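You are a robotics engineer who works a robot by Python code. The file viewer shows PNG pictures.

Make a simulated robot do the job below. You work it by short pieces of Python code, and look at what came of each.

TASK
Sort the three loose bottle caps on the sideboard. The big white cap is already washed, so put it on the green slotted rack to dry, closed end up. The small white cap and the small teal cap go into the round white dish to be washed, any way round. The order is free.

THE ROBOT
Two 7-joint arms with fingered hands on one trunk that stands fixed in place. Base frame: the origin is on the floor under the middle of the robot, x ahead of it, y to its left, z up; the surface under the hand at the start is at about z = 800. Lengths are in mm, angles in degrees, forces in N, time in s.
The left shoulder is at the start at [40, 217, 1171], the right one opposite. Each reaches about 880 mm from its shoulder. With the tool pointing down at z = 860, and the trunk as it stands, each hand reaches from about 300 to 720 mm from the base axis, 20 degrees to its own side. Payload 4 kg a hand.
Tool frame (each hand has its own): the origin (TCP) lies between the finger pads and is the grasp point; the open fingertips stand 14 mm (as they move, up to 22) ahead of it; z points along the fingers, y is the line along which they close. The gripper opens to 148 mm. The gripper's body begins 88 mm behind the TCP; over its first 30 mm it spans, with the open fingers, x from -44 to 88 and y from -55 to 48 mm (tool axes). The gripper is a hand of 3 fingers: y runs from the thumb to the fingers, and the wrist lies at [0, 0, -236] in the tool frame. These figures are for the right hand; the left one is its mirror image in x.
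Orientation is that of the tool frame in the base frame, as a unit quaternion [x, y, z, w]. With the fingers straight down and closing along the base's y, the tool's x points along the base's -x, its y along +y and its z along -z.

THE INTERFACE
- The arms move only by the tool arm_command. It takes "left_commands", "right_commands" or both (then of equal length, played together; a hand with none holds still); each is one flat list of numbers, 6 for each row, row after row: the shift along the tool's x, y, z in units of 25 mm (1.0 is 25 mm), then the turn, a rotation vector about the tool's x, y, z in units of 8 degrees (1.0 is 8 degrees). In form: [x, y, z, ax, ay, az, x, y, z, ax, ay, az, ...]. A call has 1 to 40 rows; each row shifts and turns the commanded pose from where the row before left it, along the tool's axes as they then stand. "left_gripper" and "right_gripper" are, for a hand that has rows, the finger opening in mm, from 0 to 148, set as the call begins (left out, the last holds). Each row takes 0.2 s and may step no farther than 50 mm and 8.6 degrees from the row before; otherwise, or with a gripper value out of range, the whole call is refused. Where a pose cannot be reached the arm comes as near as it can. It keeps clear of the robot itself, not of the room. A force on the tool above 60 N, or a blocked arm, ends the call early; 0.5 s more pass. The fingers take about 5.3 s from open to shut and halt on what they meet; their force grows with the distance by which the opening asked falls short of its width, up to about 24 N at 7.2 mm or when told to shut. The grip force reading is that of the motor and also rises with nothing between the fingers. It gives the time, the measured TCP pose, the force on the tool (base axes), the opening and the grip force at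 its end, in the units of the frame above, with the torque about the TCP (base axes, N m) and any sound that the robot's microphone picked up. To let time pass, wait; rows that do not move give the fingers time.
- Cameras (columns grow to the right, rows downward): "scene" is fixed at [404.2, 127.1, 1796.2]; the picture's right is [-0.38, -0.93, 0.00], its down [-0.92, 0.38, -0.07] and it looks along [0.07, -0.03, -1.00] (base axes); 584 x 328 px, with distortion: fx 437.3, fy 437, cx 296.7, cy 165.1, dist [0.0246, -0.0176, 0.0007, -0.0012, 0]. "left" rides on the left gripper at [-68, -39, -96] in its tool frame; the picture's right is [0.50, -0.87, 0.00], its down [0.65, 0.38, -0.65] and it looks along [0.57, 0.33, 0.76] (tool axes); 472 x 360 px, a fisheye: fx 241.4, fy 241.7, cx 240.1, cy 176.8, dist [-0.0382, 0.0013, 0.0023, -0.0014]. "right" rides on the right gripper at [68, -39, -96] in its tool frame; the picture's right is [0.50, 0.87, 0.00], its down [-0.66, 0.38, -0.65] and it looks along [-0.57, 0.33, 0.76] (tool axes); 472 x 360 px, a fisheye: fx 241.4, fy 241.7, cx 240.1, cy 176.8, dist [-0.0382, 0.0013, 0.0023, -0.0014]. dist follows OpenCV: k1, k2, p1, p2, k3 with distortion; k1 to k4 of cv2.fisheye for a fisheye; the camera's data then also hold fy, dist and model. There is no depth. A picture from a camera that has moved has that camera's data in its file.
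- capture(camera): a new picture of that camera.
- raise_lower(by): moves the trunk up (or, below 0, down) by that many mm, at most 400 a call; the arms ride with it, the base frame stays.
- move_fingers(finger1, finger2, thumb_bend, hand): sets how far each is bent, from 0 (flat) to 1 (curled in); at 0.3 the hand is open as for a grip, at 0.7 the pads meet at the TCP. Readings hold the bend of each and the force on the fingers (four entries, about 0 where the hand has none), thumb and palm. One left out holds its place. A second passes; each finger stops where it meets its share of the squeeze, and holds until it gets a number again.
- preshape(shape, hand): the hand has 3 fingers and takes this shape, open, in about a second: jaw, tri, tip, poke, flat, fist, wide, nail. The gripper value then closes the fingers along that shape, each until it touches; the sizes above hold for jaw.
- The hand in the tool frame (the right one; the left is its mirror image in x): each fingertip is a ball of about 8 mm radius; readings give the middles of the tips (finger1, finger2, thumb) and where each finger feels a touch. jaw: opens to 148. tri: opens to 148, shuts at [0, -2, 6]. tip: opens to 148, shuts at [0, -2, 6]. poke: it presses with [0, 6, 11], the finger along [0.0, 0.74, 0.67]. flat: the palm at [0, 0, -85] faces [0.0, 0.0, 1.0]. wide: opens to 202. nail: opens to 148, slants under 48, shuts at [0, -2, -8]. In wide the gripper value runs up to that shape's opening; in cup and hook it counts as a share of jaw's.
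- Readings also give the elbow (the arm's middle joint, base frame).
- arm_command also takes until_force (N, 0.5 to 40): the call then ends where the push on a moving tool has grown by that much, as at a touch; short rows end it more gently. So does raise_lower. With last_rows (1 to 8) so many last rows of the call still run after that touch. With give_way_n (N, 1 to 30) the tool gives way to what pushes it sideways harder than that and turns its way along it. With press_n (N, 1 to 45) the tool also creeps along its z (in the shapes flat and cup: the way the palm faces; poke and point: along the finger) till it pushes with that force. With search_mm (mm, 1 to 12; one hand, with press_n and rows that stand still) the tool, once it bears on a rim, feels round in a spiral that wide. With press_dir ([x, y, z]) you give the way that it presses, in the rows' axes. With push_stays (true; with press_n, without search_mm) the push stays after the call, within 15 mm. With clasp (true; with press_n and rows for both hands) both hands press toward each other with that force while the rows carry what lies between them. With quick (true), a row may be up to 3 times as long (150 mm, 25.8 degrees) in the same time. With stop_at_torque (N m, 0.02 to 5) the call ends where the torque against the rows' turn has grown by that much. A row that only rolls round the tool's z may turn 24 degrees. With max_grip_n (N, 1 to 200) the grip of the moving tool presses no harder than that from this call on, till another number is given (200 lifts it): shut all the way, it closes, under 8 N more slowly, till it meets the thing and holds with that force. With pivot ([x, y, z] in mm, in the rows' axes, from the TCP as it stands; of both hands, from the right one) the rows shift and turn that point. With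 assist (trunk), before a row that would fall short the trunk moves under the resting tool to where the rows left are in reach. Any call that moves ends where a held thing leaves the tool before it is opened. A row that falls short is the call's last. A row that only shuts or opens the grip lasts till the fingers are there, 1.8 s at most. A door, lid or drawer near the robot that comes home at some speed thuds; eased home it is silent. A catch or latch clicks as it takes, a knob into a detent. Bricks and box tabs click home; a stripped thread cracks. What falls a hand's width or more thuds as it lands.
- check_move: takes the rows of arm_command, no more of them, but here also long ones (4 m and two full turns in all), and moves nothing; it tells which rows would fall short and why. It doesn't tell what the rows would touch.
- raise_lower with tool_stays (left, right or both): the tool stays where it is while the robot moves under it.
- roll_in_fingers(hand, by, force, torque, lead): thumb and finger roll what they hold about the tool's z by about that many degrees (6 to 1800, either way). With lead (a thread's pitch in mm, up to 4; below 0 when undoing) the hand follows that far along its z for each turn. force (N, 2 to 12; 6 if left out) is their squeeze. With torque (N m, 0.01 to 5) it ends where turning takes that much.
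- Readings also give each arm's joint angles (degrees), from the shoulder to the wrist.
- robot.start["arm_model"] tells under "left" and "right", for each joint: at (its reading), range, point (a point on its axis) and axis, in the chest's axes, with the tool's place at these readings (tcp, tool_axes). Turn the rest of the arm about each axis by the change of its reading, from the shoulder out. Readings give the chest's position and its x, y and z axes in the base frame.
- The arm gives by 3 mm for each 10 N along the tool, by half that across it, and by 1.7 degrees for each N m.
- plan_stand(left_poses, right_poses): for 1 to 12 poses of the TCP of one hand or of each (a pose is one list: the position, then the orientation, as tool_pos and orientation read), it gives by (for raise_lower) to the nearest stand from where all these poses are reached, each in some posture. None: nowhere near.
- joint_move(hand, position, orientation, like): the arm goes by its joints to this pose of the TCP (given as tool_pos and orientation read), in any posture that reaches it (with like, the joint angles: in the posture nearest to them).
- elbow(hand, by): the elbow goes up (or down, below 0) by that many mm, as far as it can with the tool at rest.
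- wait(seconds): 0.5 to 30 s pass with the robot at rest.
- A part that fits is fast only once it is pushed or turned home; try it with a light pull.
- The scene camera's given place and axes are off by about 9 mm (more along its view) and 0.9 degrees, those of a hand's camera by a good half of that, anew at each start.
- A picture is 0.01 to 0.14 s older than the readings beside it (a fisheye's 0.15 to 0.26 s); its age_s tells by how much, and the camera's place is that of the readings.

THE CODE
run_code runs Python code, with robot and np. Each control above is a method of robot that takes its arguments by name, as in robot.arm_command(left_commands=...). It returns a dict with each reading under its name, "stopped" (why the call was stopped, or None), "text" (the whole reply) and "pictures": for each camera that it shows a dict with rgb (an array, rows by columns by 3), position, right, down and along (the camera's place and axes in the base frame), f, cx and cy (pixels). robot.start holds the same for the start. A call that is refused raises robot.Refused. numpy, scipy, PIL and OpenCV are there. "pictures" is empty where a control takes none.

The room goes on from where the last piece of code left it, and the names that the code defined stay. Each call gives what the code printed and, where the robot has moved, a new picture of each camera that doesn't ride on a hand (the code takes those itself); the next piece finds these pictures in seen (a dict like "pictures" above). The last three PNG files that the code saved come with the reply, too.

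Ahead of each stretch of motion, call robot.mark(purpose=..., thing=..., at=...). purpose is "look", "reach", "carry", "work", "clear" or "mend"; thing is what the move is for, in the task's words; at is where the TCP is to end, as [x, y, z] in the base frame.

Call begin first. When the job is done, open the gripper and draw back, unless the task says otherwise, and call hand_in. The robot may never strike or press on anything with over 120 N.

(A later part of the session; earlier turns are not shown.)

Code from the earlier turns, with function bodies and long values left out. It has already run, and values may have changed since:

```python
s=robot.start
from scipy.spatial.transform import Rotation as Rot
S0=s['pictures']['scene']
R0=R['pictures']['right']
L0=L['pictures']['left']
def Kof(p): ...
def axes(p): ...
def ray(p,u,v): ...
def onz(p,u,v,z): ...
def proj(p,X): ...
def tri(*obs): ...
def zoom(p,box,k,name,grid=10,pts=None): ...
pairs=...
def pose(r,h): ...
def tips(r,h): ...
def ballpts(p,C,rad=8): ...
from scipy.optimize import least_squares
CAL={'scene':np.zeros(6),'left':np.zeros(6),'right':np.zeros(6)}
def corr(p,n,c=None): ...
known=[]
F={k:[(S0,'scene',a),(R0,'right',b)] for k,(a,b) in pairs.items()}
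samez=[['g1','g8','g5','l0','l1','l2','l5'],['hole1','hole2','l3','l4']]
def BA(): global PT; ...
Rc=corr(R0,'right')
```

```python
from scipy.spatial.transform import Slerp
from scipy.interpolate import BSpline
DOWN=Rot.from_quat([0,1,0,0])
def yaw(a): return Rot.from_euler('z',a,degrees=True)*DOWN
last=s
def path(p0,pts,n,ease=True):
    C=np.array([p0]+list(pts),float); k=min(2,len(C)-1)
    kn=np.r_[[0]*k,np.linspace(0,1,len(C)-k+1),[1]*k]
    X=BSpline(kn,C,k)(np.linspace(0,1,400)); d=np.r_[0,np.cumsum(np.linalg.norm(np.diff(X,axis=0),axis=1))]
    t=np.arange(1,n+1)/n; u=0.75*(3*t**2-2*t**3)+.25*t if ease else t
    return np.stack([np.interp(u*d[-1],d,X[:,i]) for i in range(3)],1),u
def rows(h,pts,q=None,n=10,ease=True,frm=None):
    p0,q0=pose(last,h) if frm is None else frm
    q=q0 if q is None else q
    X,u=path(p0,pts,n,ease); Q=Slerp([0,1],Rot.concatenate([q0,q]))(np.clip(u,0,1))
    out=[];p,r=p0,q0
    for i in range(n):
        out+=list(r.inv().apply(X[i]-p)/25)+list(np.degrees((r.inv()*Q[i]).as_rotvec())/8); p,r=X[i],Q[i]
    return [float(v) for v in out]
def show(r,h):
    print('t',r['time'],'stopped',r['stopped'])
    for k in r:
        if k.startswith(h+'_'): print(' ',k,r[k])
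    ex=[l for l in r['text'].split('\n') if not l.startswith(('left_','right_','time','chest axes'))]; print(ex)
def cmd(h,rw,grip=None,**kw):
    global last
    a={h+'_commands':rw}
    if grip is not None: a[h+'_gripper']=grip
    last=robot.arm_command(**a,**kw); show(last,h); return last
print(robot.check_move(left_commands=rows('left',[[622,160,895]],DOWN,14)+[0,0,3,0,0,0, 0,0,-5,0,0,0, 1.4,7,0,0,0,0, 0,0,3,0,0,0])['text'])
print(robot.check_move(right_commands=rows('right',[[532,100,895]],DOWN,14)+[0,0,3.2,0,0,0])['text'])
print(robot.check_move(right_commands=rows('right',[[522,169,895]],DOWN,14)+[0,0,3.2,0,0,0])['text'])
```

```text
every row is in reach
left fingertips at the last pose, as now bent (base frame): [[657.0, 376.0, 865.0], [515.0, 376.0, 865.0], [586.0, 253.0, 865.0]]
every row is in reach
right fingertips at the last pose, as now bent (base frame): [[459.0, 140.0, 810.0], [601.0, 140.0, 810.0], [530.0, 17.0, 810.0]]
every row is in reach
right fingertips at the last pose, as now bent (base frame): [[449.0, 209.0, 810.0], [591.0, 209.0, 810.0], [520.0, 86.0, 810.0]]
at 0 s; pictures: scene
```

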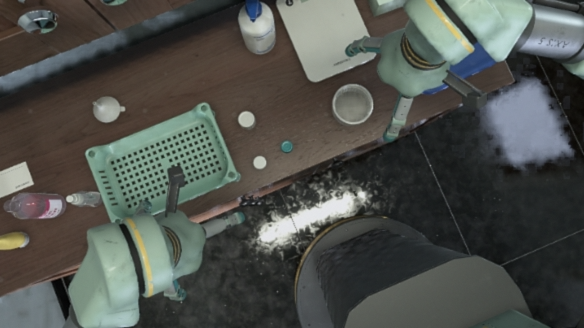

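```python
robot.mark(purpose='reach',thing='big white cap',at=[622,160,821])
cmd('left',rows('left',[[610,165,1030],[622,160,885]],DOWN,14),62)
r1=last
L1=robot.capture(camera='left')['pictures']['left']
def circ(C,r,n=24):
    t=np.linspace(0,2*np.pi,n,endpoint=False); return np.array(C,float)+r*np.stack([np.cos(t),np.sin(t),0*t],1)
Lc=corr(L1,'left')
zoom(L1,(0,0,472,360),3,'a.png',20,np.vstack([proj(Lc,circ(PT['big'],18.5)),proj(Lc,circ(PT['small'],15)),proj(Lc,circ(PT['teal'],14))]+[ballpts(Lc,c) for c in tips(last,'left')]))
```

```text
t 4.3 stopped None
  left_tool_pos [621.0, 159.6, 886.5]
  left_orientation [0.0, 1.0, 0.0, -0.001]
  left_ft_force [-0.1, 0.1, 0.9]
  left_moment [0.0, 0.0, 0.01]
  left_grip_width 61.6
  left_grasp_force 0.0
  left_shape jaw
  left_bend [0.54, 0.54, 0.53]
  left_finger forces [0.1, 0.0, 0.1, 0.0, 0.0, 0.1]
  left_fingertips [[-33.2, 19.6, 5.4], [33.0, 18.9, 6.1], [-0.5, -38.6, 6.2]]
  left_joint angles [84.7, 21.7, -87.8, 63.7, -128.4, 106.4, -81.8]
  left_elbow [391.1, 323.7, 1139.4]
["left joints allow a turn about the tool's z of: [90.0, -270.0]", 'trunk travel left (down, up): [-341.0, 164.0]', 'chest position: [6.4, 0.0, 1169.6]']
at 4 s; pictures: scene, a.png
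```

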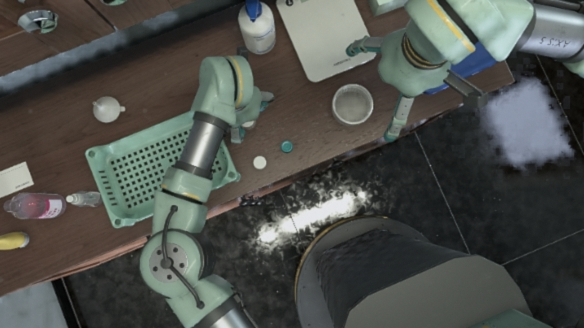

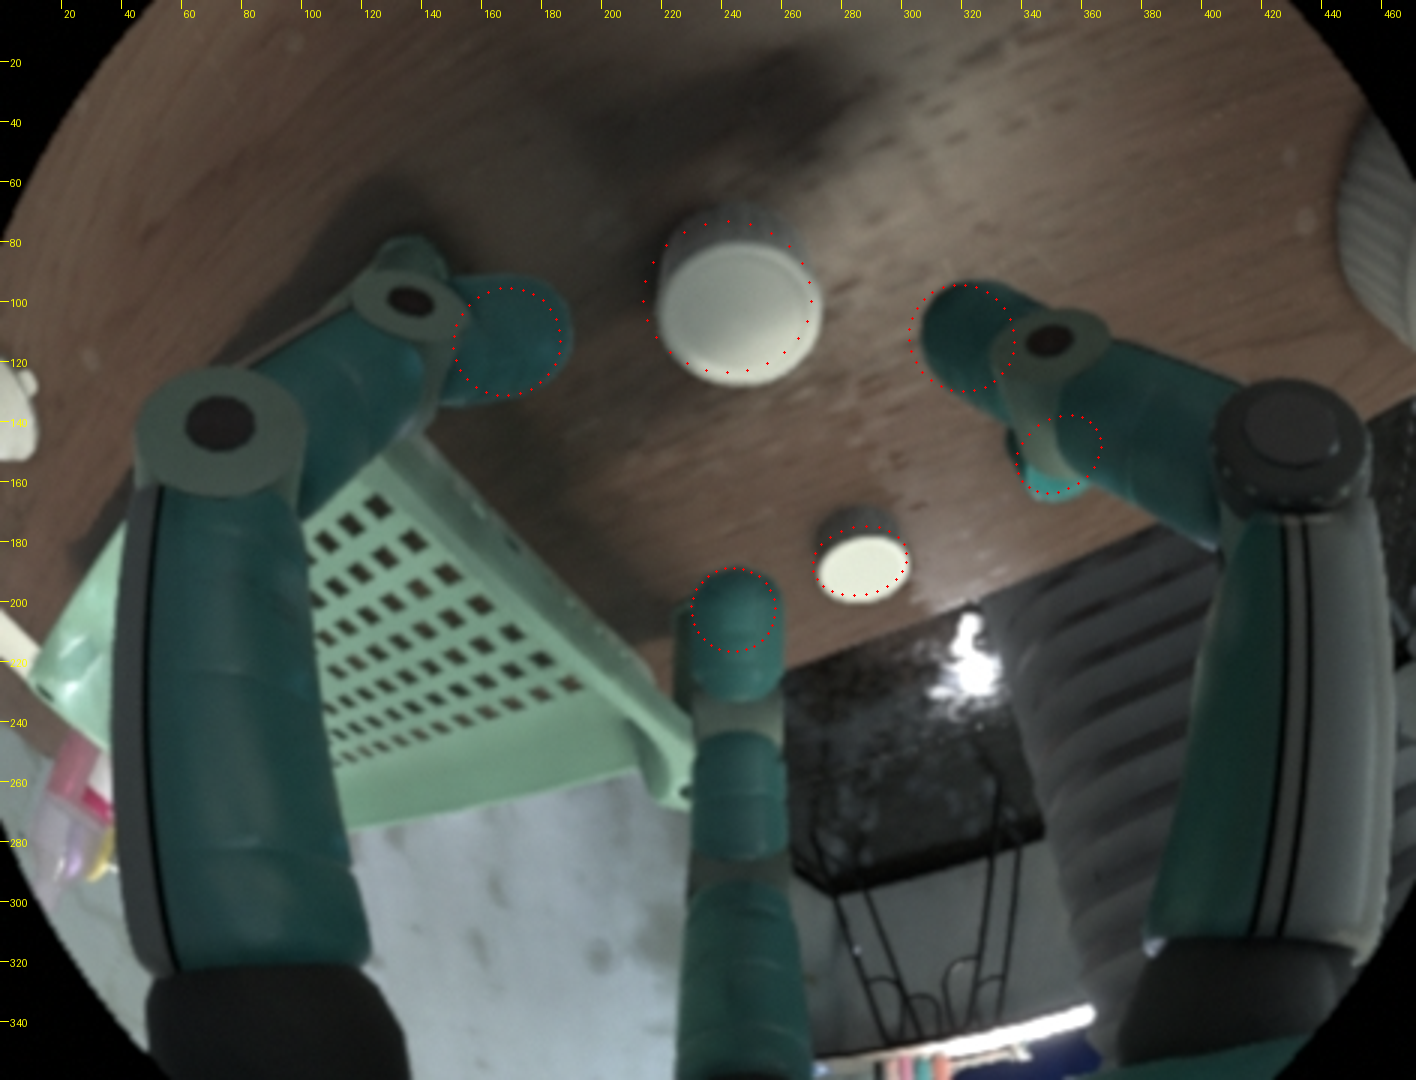

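```python
print(proj(Lc,[PT['g1'],PT['g5'],PT['g8'],PT['hole2']]))
zoom(L1,(200,55,320,210),7,'a.png')
F['big'].append((L1,'left',(246.3,104.7)));F['small'].append((L1,'left',(287.3,189.5)))
for X,uv in zip(tips(r1,'left'),[(169.5,113),(244.5,204.5),(326,112.5)]): known.append((L1,'left',X,uv,2.))
F['g8'].append((L1,'left',(190.3,227.5)));F['g5'].append((L1,'left',(160,201)))
BA()
Lc=corr(L1,'left')
for k,uvs in (('big',[(218.5,104),(273.7,104),(246,80),(246,128.3)]),('small',[(271.7,191),(303,187),(289,177.7),(286,200.5)])):
    print(k,[onz(Lc,*uv,PT[k][2]).round(1) for uv in uvs],[np.linalg.norm(onz(Lc,*uv,PT[k][2])-PT[k]).round(1) for uv in uvs])
zoom(L1,(200,55,320,210),7,'b.png',10,np.vstack([proj(Lc,circ([*PT['big'][:2],799],18)),proj(Lc,circ([*PT['small'][:2],799],15))]))
```

```text
[[119.02650202 160.49479726]
 [168.14896868 208.23999047]
 [199.48465055 235.3878898 ]
 [232.18249937 263.16949944]]
scene [-4.23  5.03  0.18  1.11  0.15  0.28]
left [-0.77  6.01 16.94  0.29 -0.17 -0.86]
right [ 3.69 -1.57  7.66 -0.19 -0.39  0.23]
big [622.5 158.6 834.1] [0.8 0.7 1.7]
small [524.4 169.2 814.7] [1.1 0.8 1.3]
teal [535.5 100.5 811.2] [1.2 1.  3.3]
hole1 [673.1 235.  868.1] [1.2 1.  2.1]
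hole2 [516.5 233.9 868. ] [1. 1. 2.]
g1 [644.  256.4 841.3] [1.1 1.  1.5]
g8 [543.9 257.8 839.8] [1.  0.9 1.1]
g5 [586.6 257.7 841.2] [0.9 0.9 1.1]
dish [562.4 -69.8 841.9] [1.4 1.  4.9]
funnel [777.4 451.6 856.4] [2.  1.9 3.8]
l0 [541.7 464.7 840.5] [1.3 1.3 1.6]
l1 [585.4 465.5 840.5] [1.3 1.3 1.6]
l2 [629.3 465.9 840.5] [1.4 1.3 1.6]
l3 [671.2 490.9 868.6] [1.5 1.5 2.2]
l4 [516.6 488.9 868.3] [1.2 1.6 2.2]
l5 [541.7 386.3 840.6] [1.2 1.1 1.6]
cost 78.07618661317343 63 [ 0.5 -0.3 -0.2 -0.6 -0.3 -0.   0.4 -1.5 -0.5  0.7  1.7  1.   1.5  1.2
 -0.5 -1.5 -0.4  1.3 -1.4 -0.5  0.5  1.2 -0.5 -0.3 -0.1  0.  -1.8  0.2]
big [array([631. , 172.9, 834.1]), array([614.5, 142.8, 834.1]), array([636.5, 150.3, 834.1]), array([607.2, 166.5, 834.1])] [np.float64(16.6), np.float64(17.7), np.float64(16.3), np.float64(17.2)]
small [array([529.4, 181.9, 814.7]), array([519.6, 154.3, 814.7]), array([536.6, 161.7, 814.7]), array([511. , 175. , 814.7])] [np.float64(13.7), np.float64(15.6), np.float64(14.3), np.float64(14.6)]
at 4 s; pictures: a.png, b.png
```

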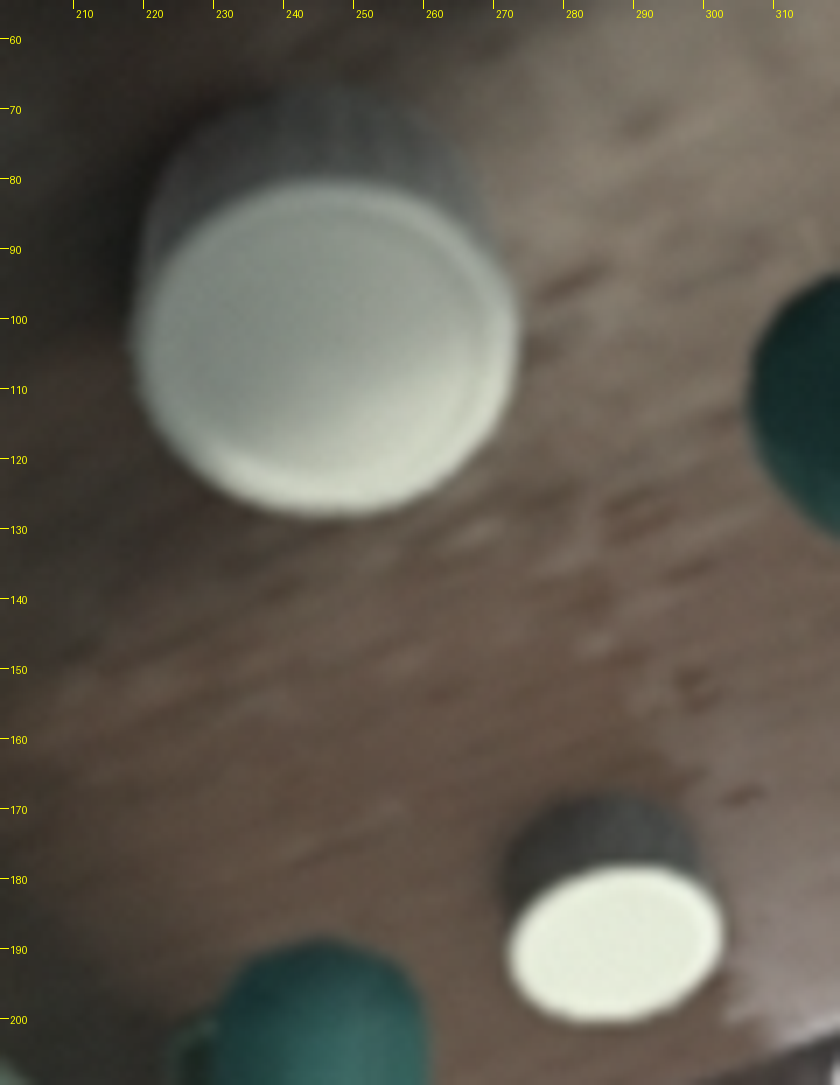

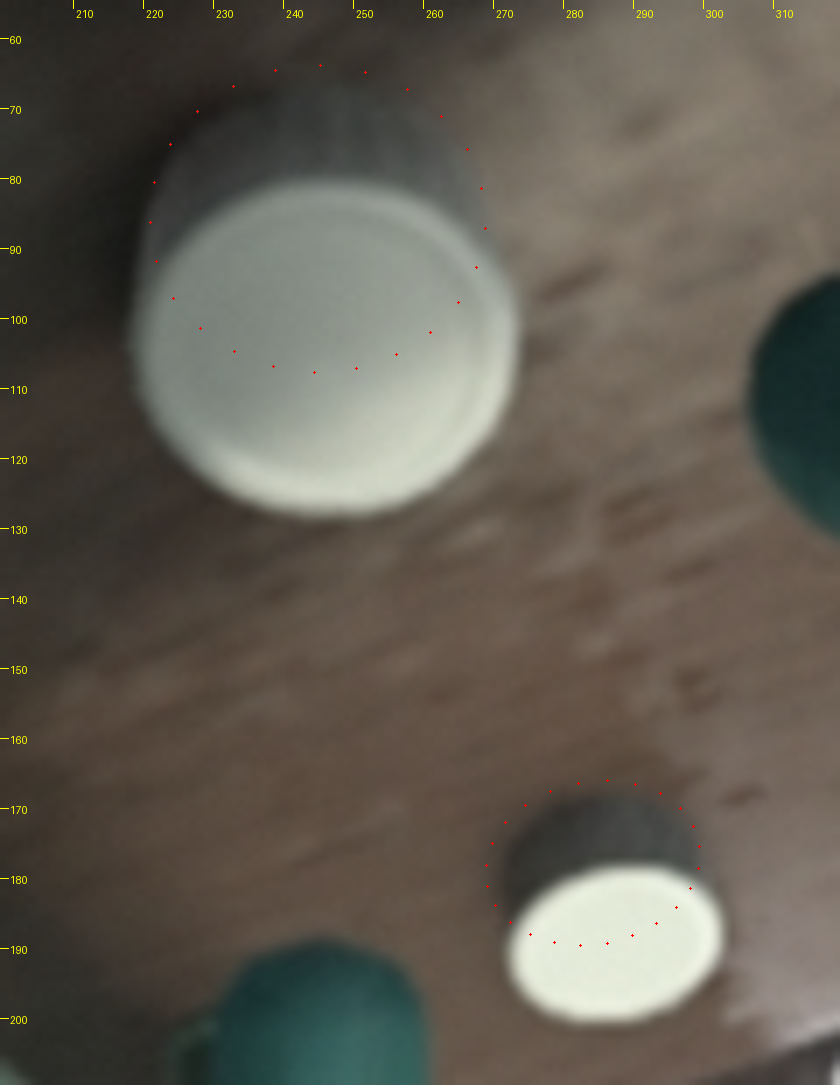

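```python
F['g8'].pop();F['g5'].pop()
F['g1'].append((L1,'left',(125.3,168.3)));F['g5'].append((L1,'left',(170.5,210.5)))
BA()
Lc=corr(L1,'left');Rc=corr(R0,'right')
for k,uvs in (('big',[(218.5,104),(273.7,104),(246,80),(246,128.3)]),('small',[(271.7,191),(303,187),(289,177.7),(286,200.5)])):
    print(k,[np.linalg.norm(onz(Lc,*uv,PT[k][2])-PT[k]).round(1) for uv in uvs])
for k,uv in (('big',(307,145)),('teal',(310.5,100)),('small',(338,114.5)),('hole2',(359,126)),('hole1',(317.5,171.5))):
    zs=np.arange(760,830,.5); e=[np.linalg.norm(proj(Rc,[*PT[k][:2],z])[0]-uv) for z in zs]; print(k,'base',zs[np.argmin(e)],min(e))
for z in (798,802,806,810): print(z,proj(Lc,circ([*PT['big'][:2],z],17.5))[:,1].min(),proj(Lc,circ([*PT['small'][:2],z],14.5))[:,1].min())
```

```text
scene [-11.19  -3.85   5.86   0.31   0.74   0.29]
left [-2.25  4.29 15.03 -0.7   0.19 -0.09]
right [ 2.41 -0.8   6.87  0.37  0.18  0.39]
big [618.6 159.8 826.9] [0.8 0.7 1.6]
small [518.9 169.7 813.3] [1.  0.8 1.3]
teal [528.9  99.6 815.1] [1.1 1.  3.2]
hole1 [664.9 232.4 872.1] [1.1 1.  2. ]
hole2 [510.8 231.8 872.1] [1. 1. 2.]
g1 [633.1 251.8 851. ] [0.8 0.9 1.1]
g8 [535.  252.5 850.2] [1.  1.  1.5]
g5 [578.4 253.3 848.9] [0.9 0.9 1.1]
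dish [556.2 -69.1 844.2] [1.3 1.  4.8]
funnel [766.5 444.7 860.9] [1.9 1.8 3.7]
l0 [535.  457.5 849.8] [1.2 1.3 1.6]
l1 [577.6 457.9 849.7] [1.2 1.3 1.6]
l2 [620.4 457.9 849.6] [1.3 1.3 1.6]
l3 [663.1 483.9 872.5] [1.4 1.5 2.2]
l4 [511.6 483.5 872.4] [1.2 1.6 2.2]
l5 [534.9 380.9 849.9] [1.1 1.1 1.6]
cost 37.078087258369635 63 [-0.3  0.2 -0.4 -0.1  0.   0.4  0.8 -0.1  0.2 -0.6  0.9  0.9 -0.1  1.2
 -1.3 -0.9 -0.8  1.3 -0.6 -1.1  1.2 -0.4  0.4  0.5  0.5 -0.8 -1.9  0.2]
big [np.float64(18.3), np.float64(18.2), np.float64(17.6), np.float64(18.3)]
small [np.float64(15.3), np.float64(14.9), np.float64(14.9), np.float64(15.4)]
big base 800.0 0.07528222787724945
teal base 799.0 0.13312887260816159
small base 802.5 0.4488494859847543
hole2 base 803.5 0.08594569648349594
hole1 base 800.0 0.23722107460098857
798 68.2028843025019 167.22546003872375
802 69.63179413367084 169.92519588744761
806 71.12459568020071 172.697963547845
810 72.68552959205472 175.54587936414646
at 4 s; pictures: none, as the robot has not moved
```

```python
robot.mark(purpose='reach',thing='big white cap',at=[619.5,160,822])
cmd('left',rows('left',[[619.5,160,822]],DOWN,6),52)
if last['stopped'] is None and np.linalg.norm(last['left_ft_force'])<4:
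    cmd('left',[0.]*18,0,max_grip_n=8)
L2=robot.capture(camera='left')['pictures']['left']
zoom(L2,(0,0,472,360),2,'a.png',20)
```

```text
t 5.9 stopped None
  left_tool_pos [620.3, 161.1, 823.0]
  left_orientation [0.0, 1.0, 0.0, -0.001]
  left_ft_force [0.3, -0.4, -0.4]
  left_moment [0.02, -0.05, 0.02]
  left_grip_width 51.9
  left_grasp_force 0.0
  left_shape jaw
  left_bend [0.56, 0.56, 0.56]
  left_finger forces [0.1, 0.0, 0.0, 0.0, 0.1, 0.0]
  left_fingertips [[-28.7, 15.6, 5.7], [28.7, 16.1, 6.8], [0.1, -33.7, 5.9]]
  left_joint angles [78.5, 20.4, -87.9, 60.4, -129.2, 99.7, -80.3]
  left_elbow [388.8, 318.8, 1103.0]
["left joints allow a turn about the tool's z of: [90.0, -270.0]", 'trunk travel left (down, up): [-341.0, 164.0]', 'chest position: [6.5, -0.1, 1169.6]']
t 7.6 stopped None
  left_tool_pos [620.2, 160.9, 823.0]
  left_orientation [0.0, 1.0, -0.001, -0.001]
  left_ft_force [0.6, 0.2, 0.0]
  left_mean force [0.22, -0.16, 0.32]
  left_moment [0.01, 0.02, -0.01]
  left_grip_width 33.5
  left_grasp_force 8.2
  left_shape jaw
  left_bend [0.61, 0.61, 0.61]
  left_finger forces [6.2, 6.4, 0.0, 0.0, 6.0, 0.0]
  left_fingertips [[-21.9, 13.2, 4.8], [22.2, 11.8, 5.5], [0.1, -23.4, 5.3]]
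  left_touch [[-16.8, 9.5, 4.9], [16.2, 10.0, 3.9], [-0.7, -16.4, 6.6]]
  left_joint angles [78.5, 20.4, -87.9, 60.4, -129.2, 99.6, -80.3]
  left_elbow [388.8, 318.8, 1103.0]
["left joints allow a turn about the tool's z of: [90.0, -270.0]", 'trunk travel left (down, up): [-341.0, 164.0]', 'chest position: [6.4, -0.1, 1169.6]']
at 8 s; pictures: scene, a.png
```

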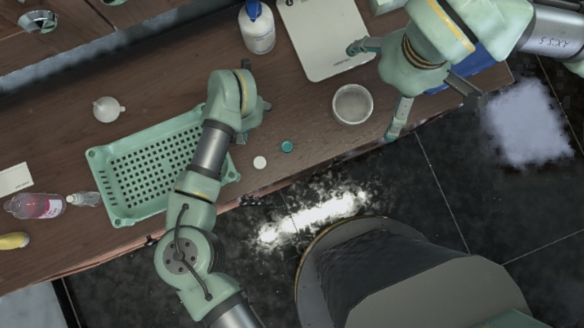

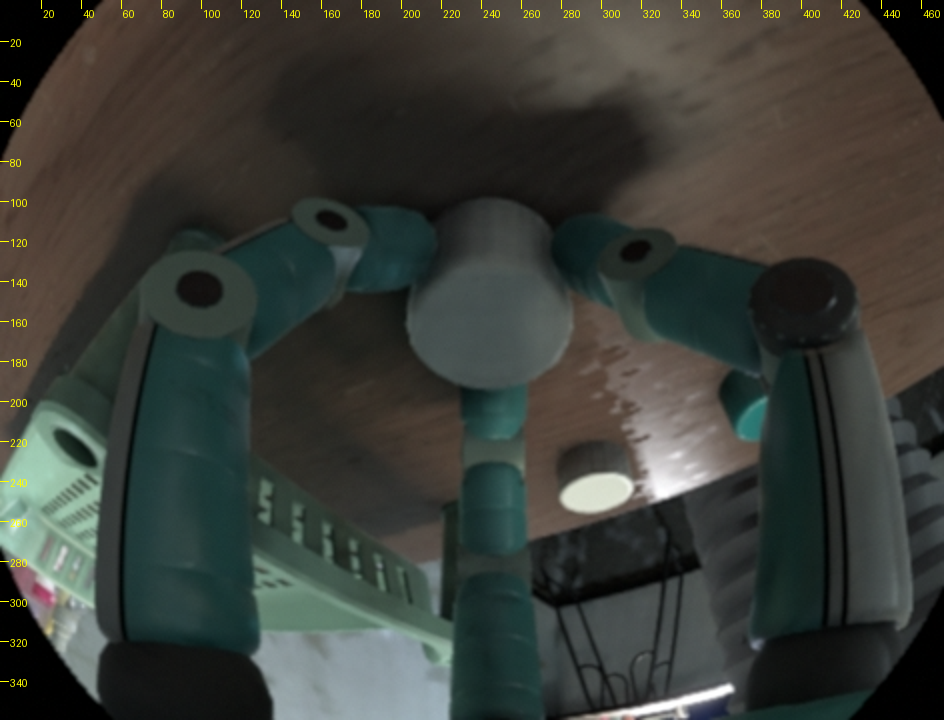

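```python
robot.mark(purpose='carry',thing='big white cap',at=[585,345,873])
pts=[[620,161,895],[616,180,942],[585,345,945],[585,345,884]]
print(path(pose(last,'left')[0],pts,16)[0].round())
cmd('left',rows('left',pts,DOWN,16))
L3=robot.capture(camera='left')['pictures']['left']; r3=last
zoom(L3,(0,0,472,360),2,'a.png',20)
if last['stopped'] is None and last['left_grip_width']>28:
    cmd('left',[0,0,2/25,0,0,0]*10,until_force=2)
L4=robot.capture(camera='left')['pictures']['left']
zoom(L4,(0,0,472,360),2,'b.png',20)
```

```text
[[620. 161. 831.]
 [620. 161. 843.]
 [620. 162. 860.]
 [620. 163. 879.]
 [619. 166. 902.]
 [617. 175. 925.]
 [613. 198. 936.]
 [608. 224. 941.]
 [603. 250. 943.]
 [598. 276. 943.]
 [593. 300. 940.]
 [590. 321. 932.]
 [587. 335. 919.]
 [585. 342. 904.]
 [585. 345. 892.]
 [585. 345. 884.]]
t 12.3 stopped None
  left_tool_pos [585.1, 344.9, 883.3]
  left_orientation [0.0, 1.0, 0.001, 0.001]
  left_ft_force [0.6, -0.6, 0.0]
  left_moment [0.02, 0.0, 0.0]
  left_grip_width 33.8
  left_grasp_force 8.1
  left_shape jaw
  left_bend [0.61, 0.61, 0.61]
  left_finger forces [6.3, 7.4, 0.0, 0.1, 5.5, 0.0]
  left_fingertips [[-21.6, 12.0, 5.2], [22.2, 11.8, 5.5], [0.2, -22.1, 5.4]]
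  left_touch [[-15.9, 9.9, 4.1], [17.0, 10.3, 4.8], [1.1, -15.7, 4.9]]
  left_joint angles [83.9, 44.3, -88.2, 73.2, -126.6, 104.1, -93.8]
  left_elbow [320.5, 450.9, 1141.5]
["left joints allow a turn about the tool's z of: [80.0, -280.0]", 'trunk travel left (down, up): [-341.0, 164.0]', 'chest position: [5.8, 0.9, 1170.4]']
t 14.7 stopped None
  left_tool_pos [584.9, 344.5, 864.3]
  left_orientation [0.0, 1.0, 0.001, 0.001]
  left_ft_force [-0.2, -0.7, 0.7]
  left_moment [-0.02, 0.01, 0.01]
  left_grip_width 33.8
  left_grasp_force 8.0
  left_shape jaw
  left_bend [0.62, 0.61, 0.61]
  left_finger forces [7.1, 7.9, 0.0, 0.1, 5.1, 0.0]
  left_fingertips [[-21.6, 12.0, 5.2], [22.4, 12.7, 5.0], [-0.2, -22.6, 5.7]]
  left_touch [[-15.6, 10.1, 5.4], [17.3, 10.2, 4.8], [1.1, -16.5, 4.9]]
  left_joint angles [81.8, 44.0, -87.9, 72.5, -126.6, 101.9, -93.0]
  left_elbow [319.7, 450.2, 1131.1]
["left joints allow a turn about the tool's z of: [80.0, -280.0]", 'trunk travel left (down, up): [-341.0, 164.0]', 'chest position: [5.9, 0.8, 1170.4]']
at 15 s; pictures: scene, a.png, b.png
```

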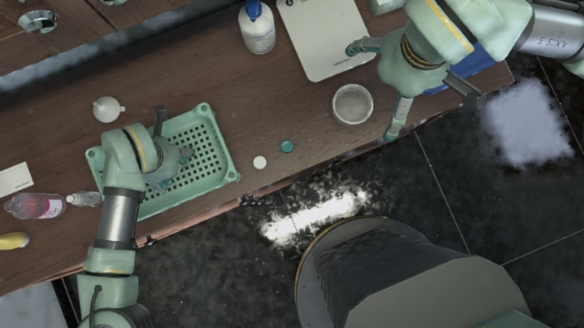

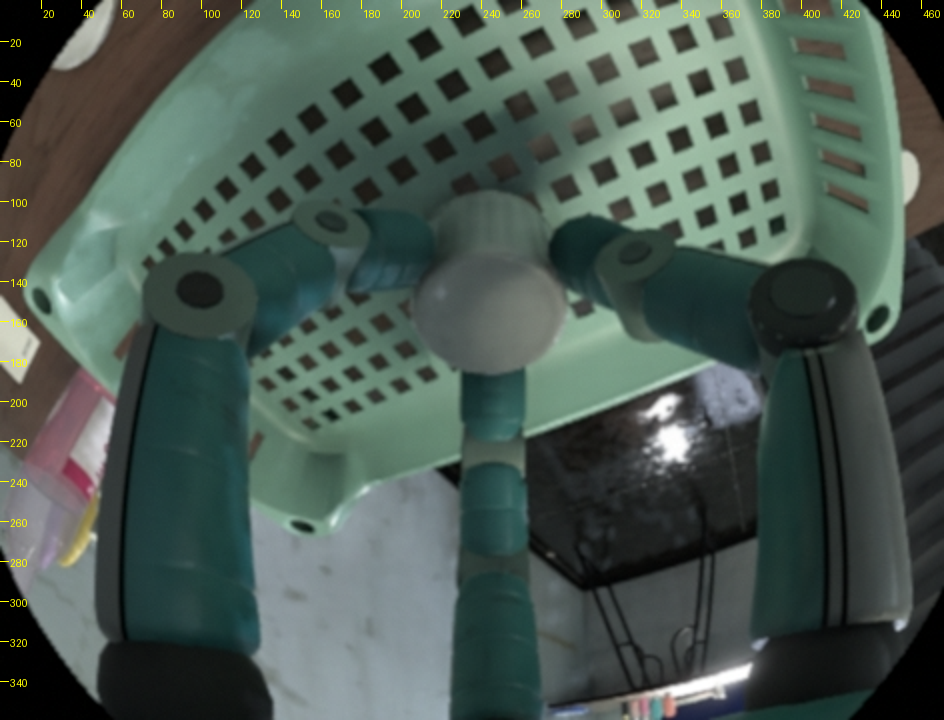

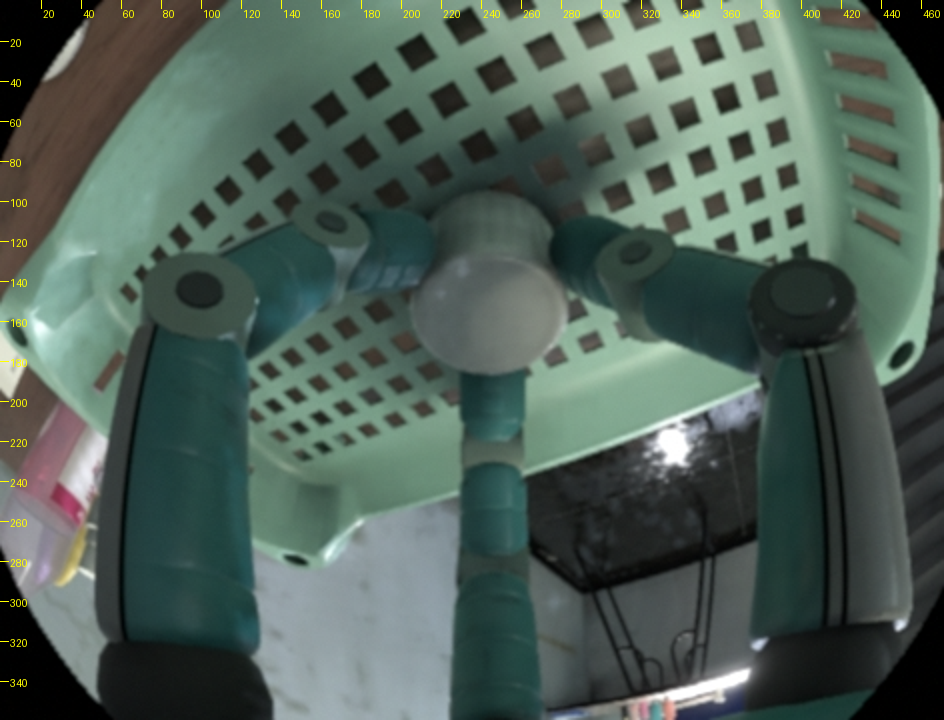

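```python
r4=last
A=[((192,33),(185,39.5)),((173,47),(164.5,54)),((212,22),(208,26)),((205,54),(200,61.5)),((226,42),(224,49)),((240,62),(239,72)),((389,111),(398.5,124.5)),((384.5,94),(396,106.5)),((439,159.5),(450.7,176.5)),((151,263),(147.5,279.5)),((155.5,211.5),(150.5,227.5)),((20.5,150),(8.5,167))]
for a,b in A:
    print(tri((corr(L3,'left'),*a),(corr(L4,'left'),*b)), onz(corr(L4,'left'),*b,835).round(1))
zoom(L3,(120,0,420,150),5,'a.png',10)
zoom(L4,(120,0,420,150),5,'b.png',10)
zoom(L4,(100,130,340,290),6,'c.png',10)
```

```text
(array([640.76019765, 343.48253958, 840.45671378]), [1.5, 1.5]) [639.2 344.6 835. ]
(array([640.1378758 , 365.21761597, 814.6271531 ]), [1.3, 1.3]) [639.1 357.4 835. ]
(array([640.3295328 , 330.86379918, 843.5441415 ]), [1.4, 1.4]) [638.9 331.8 835. ]
(array([626.53401606, 345.17135756, 835.68375898]), [1.1, 1.1]) [625.4 344.9 835. ]
(array([631.4217024 , 325.53579303, 878.82945405]), [1.1, 1.1]) [624.8 331.6 835. ]
(array([621.29125298, 325.82799777, 875.087957  ]), [0.7, 0.7]) [610.7 331.4 835. ]
(array([539.78359771, 253.69159647, 834.95514055]), [1.2, 1.2]) [539.5 254.8 835. ]
(array([557.84059669, 256.67687631, 840.37150097]), [0.8, 0.8]) [553.5 254.7 835. ]
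(array([505.91177373, 227.44334789, 866.80952782]), [0.6, 0.6]) [455.  195.9 835. ]
(array([507.38566594, 491.4567654 , 867.26488157]), [1.1, 1.1]) [455.2 558.7 835. ]
(array([539.35944418, 461.83018388, 835.46837379]), [1.0, 1.0]) [538.1 461.9 835. ]
(array([668.08968586, 497.37797098, 863.69818367]), [1.8, 1.8]) [674.8 557.4 835. ]
at 15 s; pictures: a.png, b.png, c.png
```

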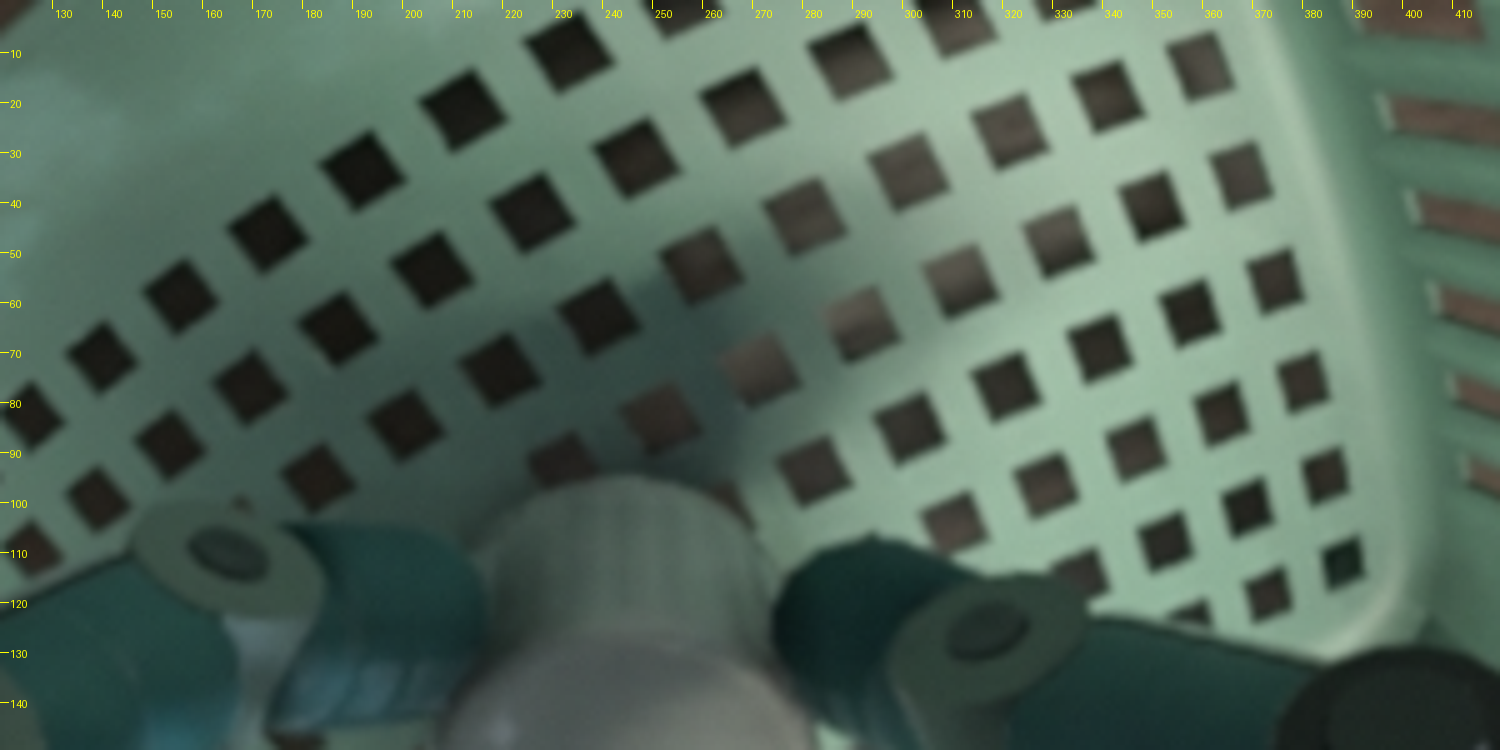

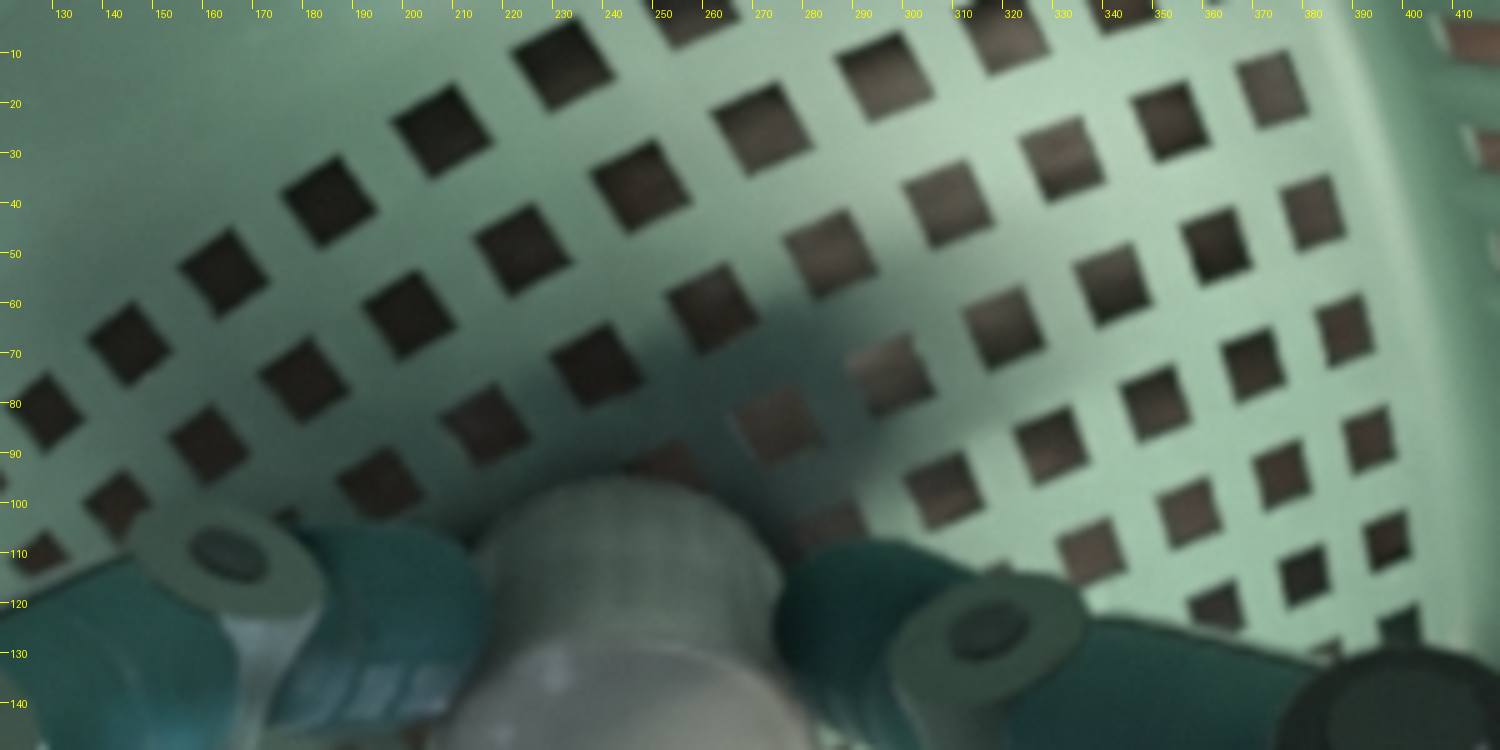

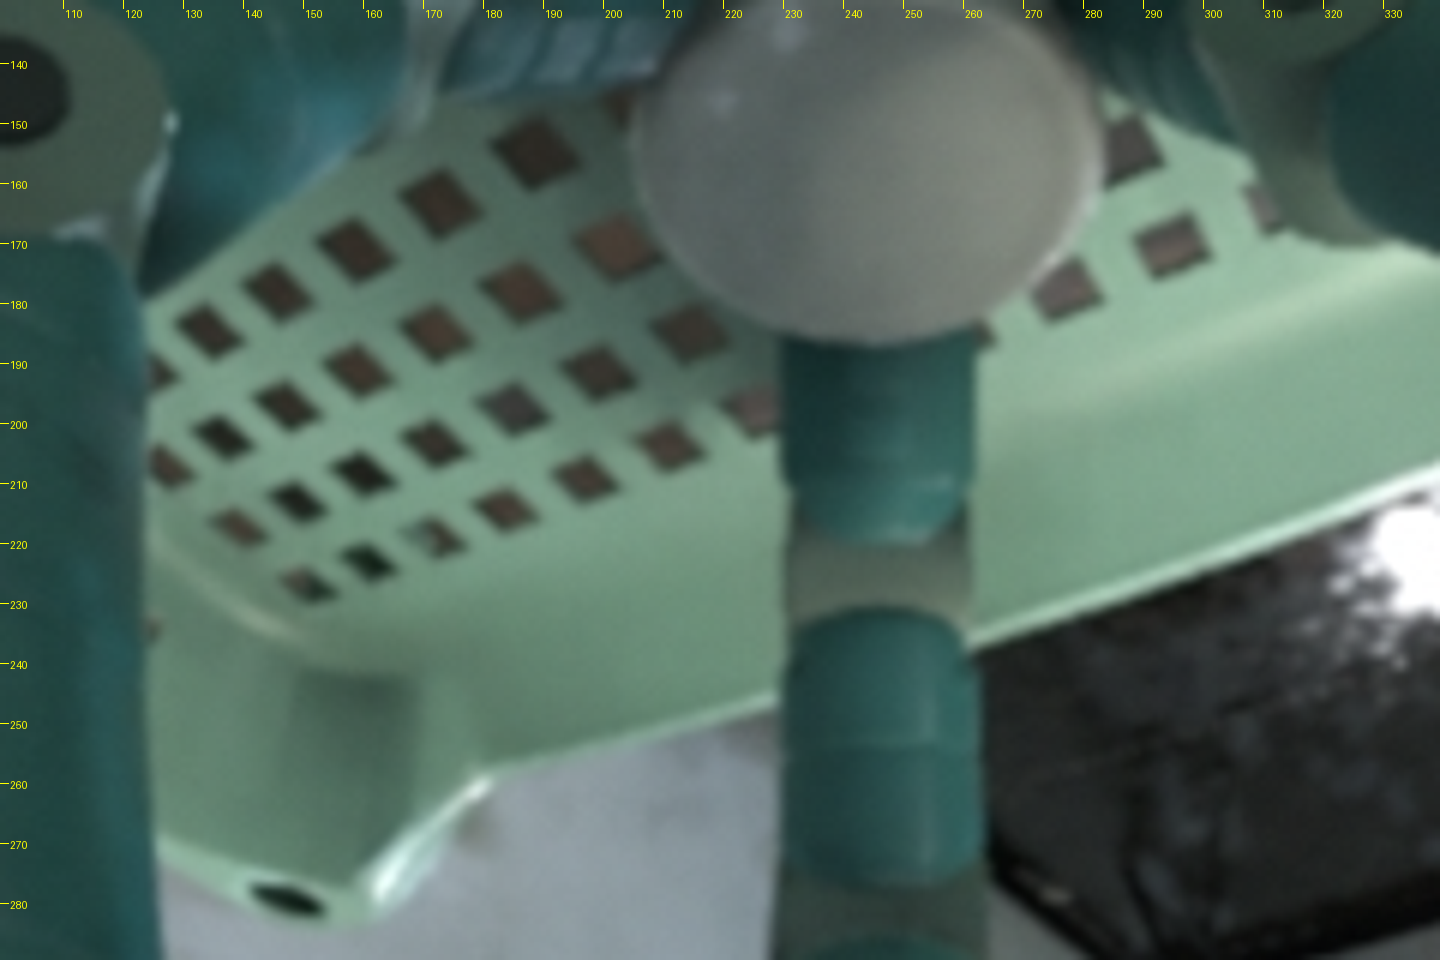

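```python
robot.mark(purpose='carry',thing='big white cap',at=[585,345,860])
cmd('left',[0,0,1.5/25,0,0,0]*8,until_force=2)
L5=robot.capture(camera='left')['pictures']['left']
zoom(L5,(0,0,472,360),2,'b.png',20)
```

```text
t 15.8 stopped stopped in row 3 (left hand): the force on the tool changed by as much as was asked; the commanded pose now lies on the row's line, as far along as the tool got
  left_tool_pos [585.0, 344.8, 864.0]
  left_orientation [0.0, 1.0, 0.001, 0.001]
  left_ft_force [-0.5, 0.1, 0.4]
  left_moment [-0.02, 0.03, 0.01]
  left_grip_width 34.3
  left_grasp_force 7.7
  left_shape jaw
  left_bend [0.61, 0.61, 0.61]
  left_finger forces [7.1, 8.1, 0.0, 0.1, 5.4, 0.1]
  left_fingertips [[-21.6, 12.0, 5.2], [21.0, 12.8, 4.1], [-0.2, -22.6, 5.7]]
  left_touch [[-15.7, 9.5, 5.4], [16.2, 9.2, 5.0], [1.3, -16.8, 5.0]]
  left_joint angles [81.8, 44.0, -88.0, 72.3, -126.5, 101.9, -93.2]
  left_elbow [321.6, 448.0, 1129.9]
["left joints allow a turn about the tool's z of: [80.0, -280.0]", 'trunk travel left (down, up): [-341.0, 164.0]', 'chest position: [5.9, 0.7, 1170.4]', "stopped in row 3 (left hand): the force on the tool changed by as much as was asked; the commanded pose now lies on the row's line, as far along as the tool got"]
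at 16 s; pictures: scene, b.png
```

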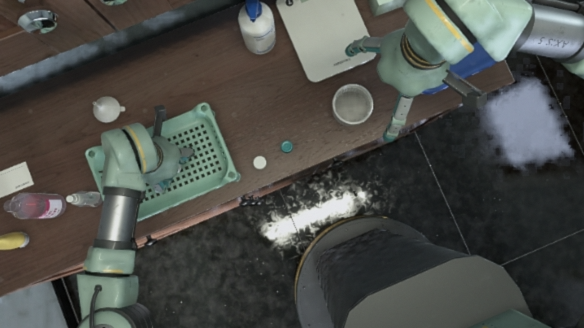

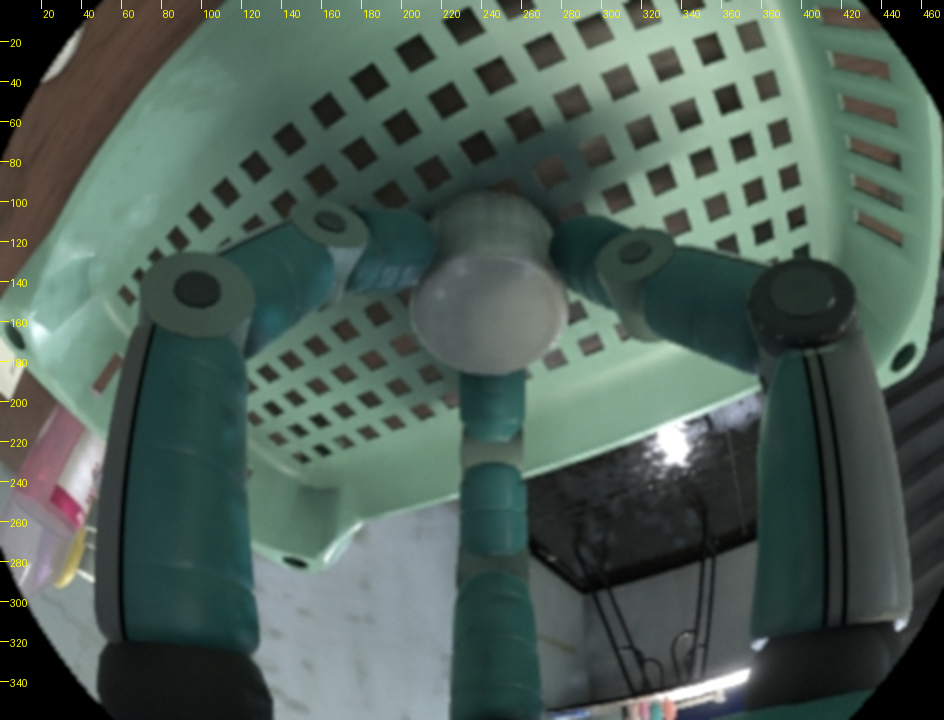

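```python
Lc=corr(L5,'left')
for z in (830,834,838,842): print(z,proj(Lc,circ([585,344.8,z],18))[:,1].min())
robot.mark(purpose='clear',thing='big white cap',at=[440,350,1050])
cmd('left',[0.]*6,56)
cmd('left',rows('left',[[585,345,940],[570,346,990],[440,350,1050]],DOWN,11))
L6=robot.capture(camera='left')['pictures']['left']
S1=robot.capture(camera='scene')['pictures']['scene']
zoom(S1,(70,90,310,240),5,'a.png')
```

```text
830 88.625352670442
834 91.29586430647466
838 94.1323401068506
842 97.14976362649035
t 16.9 stopped None
  left_tool_pos [583.6, 344.5, 863.3]
  left_orientation [0.0, 1.0, 0.001, 0.001]
  left_ft_force [-0.1, -0.3, -1.3]
  left_mean force [-0.06, -0.2, 0.02]
  left_moment [0.02, -0.03, 0.02]
  left_grip_width 56.9
  left_grasp_force 0.0
  left_shape jaw
  left_bend [0.55, 0.55, 0.55]
  left_finger forces [0.1, 0.0, 0.1, 0.0, 0.0, 0.0]
  left_fingertips [[-30.8, 17.8, 5.1], [31.3, 17.1, 5.8], [0.5, -35.8, 5.5]]
  left_joint angles [81.8, 44.0, -88.0, 72.4, -126.6, 101.8, -93.1]
  left_elbow [319.7, 449.5, 1131.0]
["left joints allow a turn about the tool's z of: [80.0, -280.0]", 'trunk travel left (down, up): [-341.0, 164.0]', 'chest position: [5.9, 0.8, 1170.4]']
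t 19.6 stopped None
  left_tool_pos [439.7, 348.7, 1048.2]
  left_orientation [0.0, 1.0, 0.001, 0.002]
  left_ft_force [-0.6, 0.8, -0.6]
  left_moment [-0.03, 0.01, -0.02]
  left_grip_width 57.2
  left_grasp_force 0.1
  left_shape jaw
  left_bend [0.55, 0.55, 0.55]
  left_finger forces [0.0, 0.0, 0.1, 0.0, 0.1, 0.0]
  left_fingertips [[-30.8, 17.8, 5.1], [31.3, 17.1, 5.8], [0.5, -35.8, 5.5]]
  left_joint angles [106.8, 62.3, -90.2, 108.4, -123.1, 126.5, -87.6]
  left_elbow [229.6, 523.6, 1225.1]
["left joints allow a turn about the tool's z of: [90.0, -280.0]", 'trunk travel left (down, up): [-341.0, 164.0]', 'chest position: [5.6, 1.0, 1170.3]']
at 20 s; pictures: scene, a.png
```

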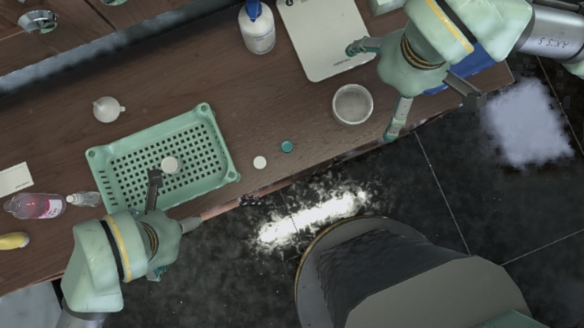

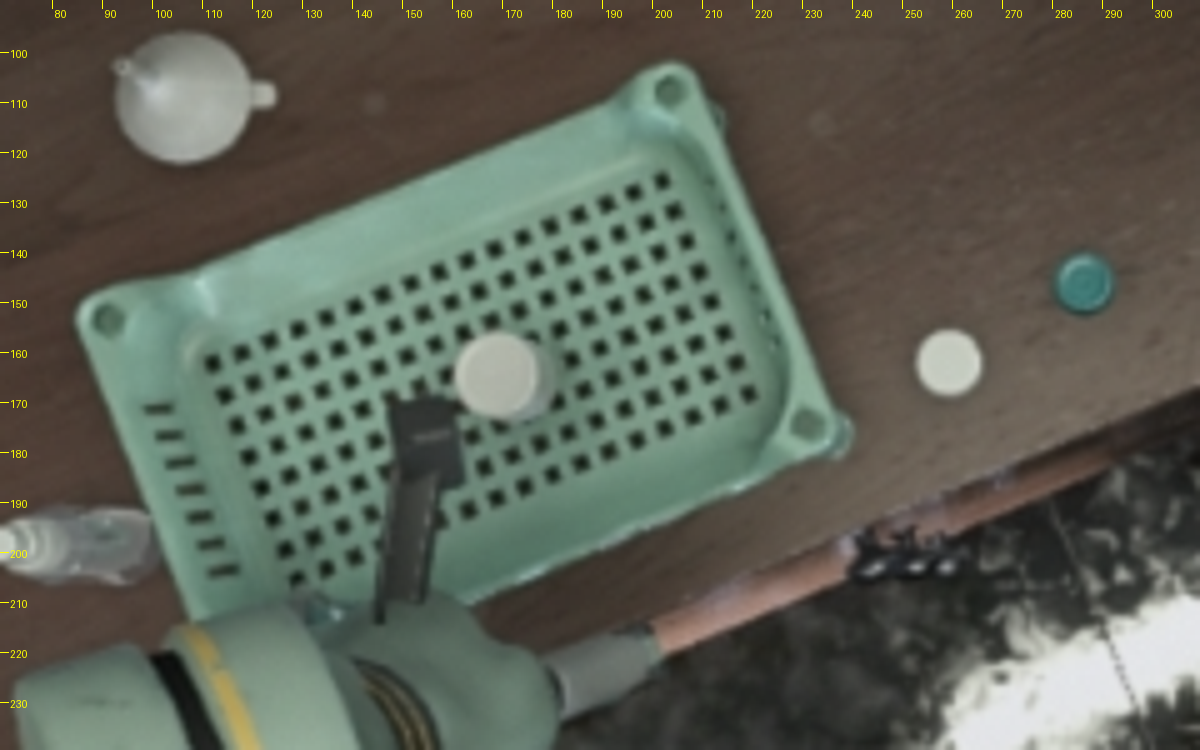

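```python
F['g1'][0]=(S0,'scene',(196.3,127.9));F['g5'][0]=(S0,'scene',(206.1,152.2));F['g8'][0]=(S0,'scene',(213.7,170.4))
F['g8'].append((L3,'left',(373.2,118.3)));F['g5']+= [(L3,'left',(357.7,62.2)),(L4,'left',(370.3,72.7))]
F['hole2']+=[(L3,'left',(438.7,159.3)),(L4,'left',(450.5,176.3))]
F['l4']+=[(L3,'left',(150.8,262.8)),(L4,'left',(147.5,279.5))]
F['l0']+=[(L3,'left',(155.3,211.3)),(L4,'left',(150.8,227))]
F['small'].append((L2,'left',(298,246)))
BA()
Lc=corr(L1,'left');Rc=corr(R0,'right')
for k,uv in (('big',(307,145)),('teal',(310.5,100)),('small',(338,114.5)),('hole2',(359,126)),('hole1',(317.5,171.5))):
    zs=np.arange(760,830,.5); e=[np.linalg.norm(proj(Rc,[*PT[k][:2],z])[0]-uv) for z in zs]; print(k,'base',zs[np.argmin(e)],min(e))
Lc=corr(L2,'left')
zoom(L2,(260,170,400,270),8,'a.png',10,np.vstack([proj(Lc,circ(PT['small'],15)),proj(Lc,circ([*PT['small'][:2],800],15)),proj(Lc,circ(PT['teal'],14)),proj(Lc,circ([*PT['teal'][:2],800],15))]))
```

```text
scene [-8.98 -7.92 10.91 -0.1   0.52  1.37]
left [ 0.14  4.22 13.65 -0.83 -1.06  1.01]
right [ 2.24 -0.29  6.63  0.75  0.29  1.07]
big [617.6 160.1 824.8] [0.7 0.6 1.5]
small [518.1 172.8 813.6] [0.8 0.7 1. ]
teal [526.5 101.4 815. ] [1.  0.9 3.1]
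hole1 [664.1 230.5 872.7] [0.9 0.9 1.4]
hole2 [510.6 233.6 872.3] [0.7 0.7 0.9]
g1 [633.7 263.9 840.5] [0.7 0.8 1.1]
g8 [538.2 267.8 836.6] [0.7 0.7 1. ]
g5 [579.8 266.7 837.2] [0.6 0.6 0.9]
dish [551.5 -67.5 842. ] [1.2 1.  4.7]
funnel [768.4 439.4 863.4] [1.7 1.7 3.5]
l0 [542.6 462.8 836.4] [0.8 1.  1. ]
l1 [584.8 461.2 837.6] [1.  1.1 1.4]
l2 [628.2 460.2 837.6] [1.  1.1 1.4]
l3 [668.2 480.3 872.8] [1.  1.1 1.4]
l4 [517.8 484.1 873. ] [0.8 0.9 1. ]
l5 [539.8 383.7 837.7] [0.9 0.9 1.4]
cost 258.1158910825121 83 [-1.  -0.3 -0.1  0.4 -0.3  1.5  1.   2.3  1.7 -1.2 -0.2 -1.   0.1  3.8
  0.9  1.4  0.1  2.2 -0.1 -3.5 -0.2 -3.1  0.3  1.6  1.3 -1.2 -3.  -0.7]
big base 799.5 0.5906115923656096
teal base 798.5 0.042277189949830624
small base 800.5 0.06990994410529693
hole2 base 804.0 0.5032399318733124
hole1 base 801.5 1.0072425940412988
at 20 s; pictures: a.png
```

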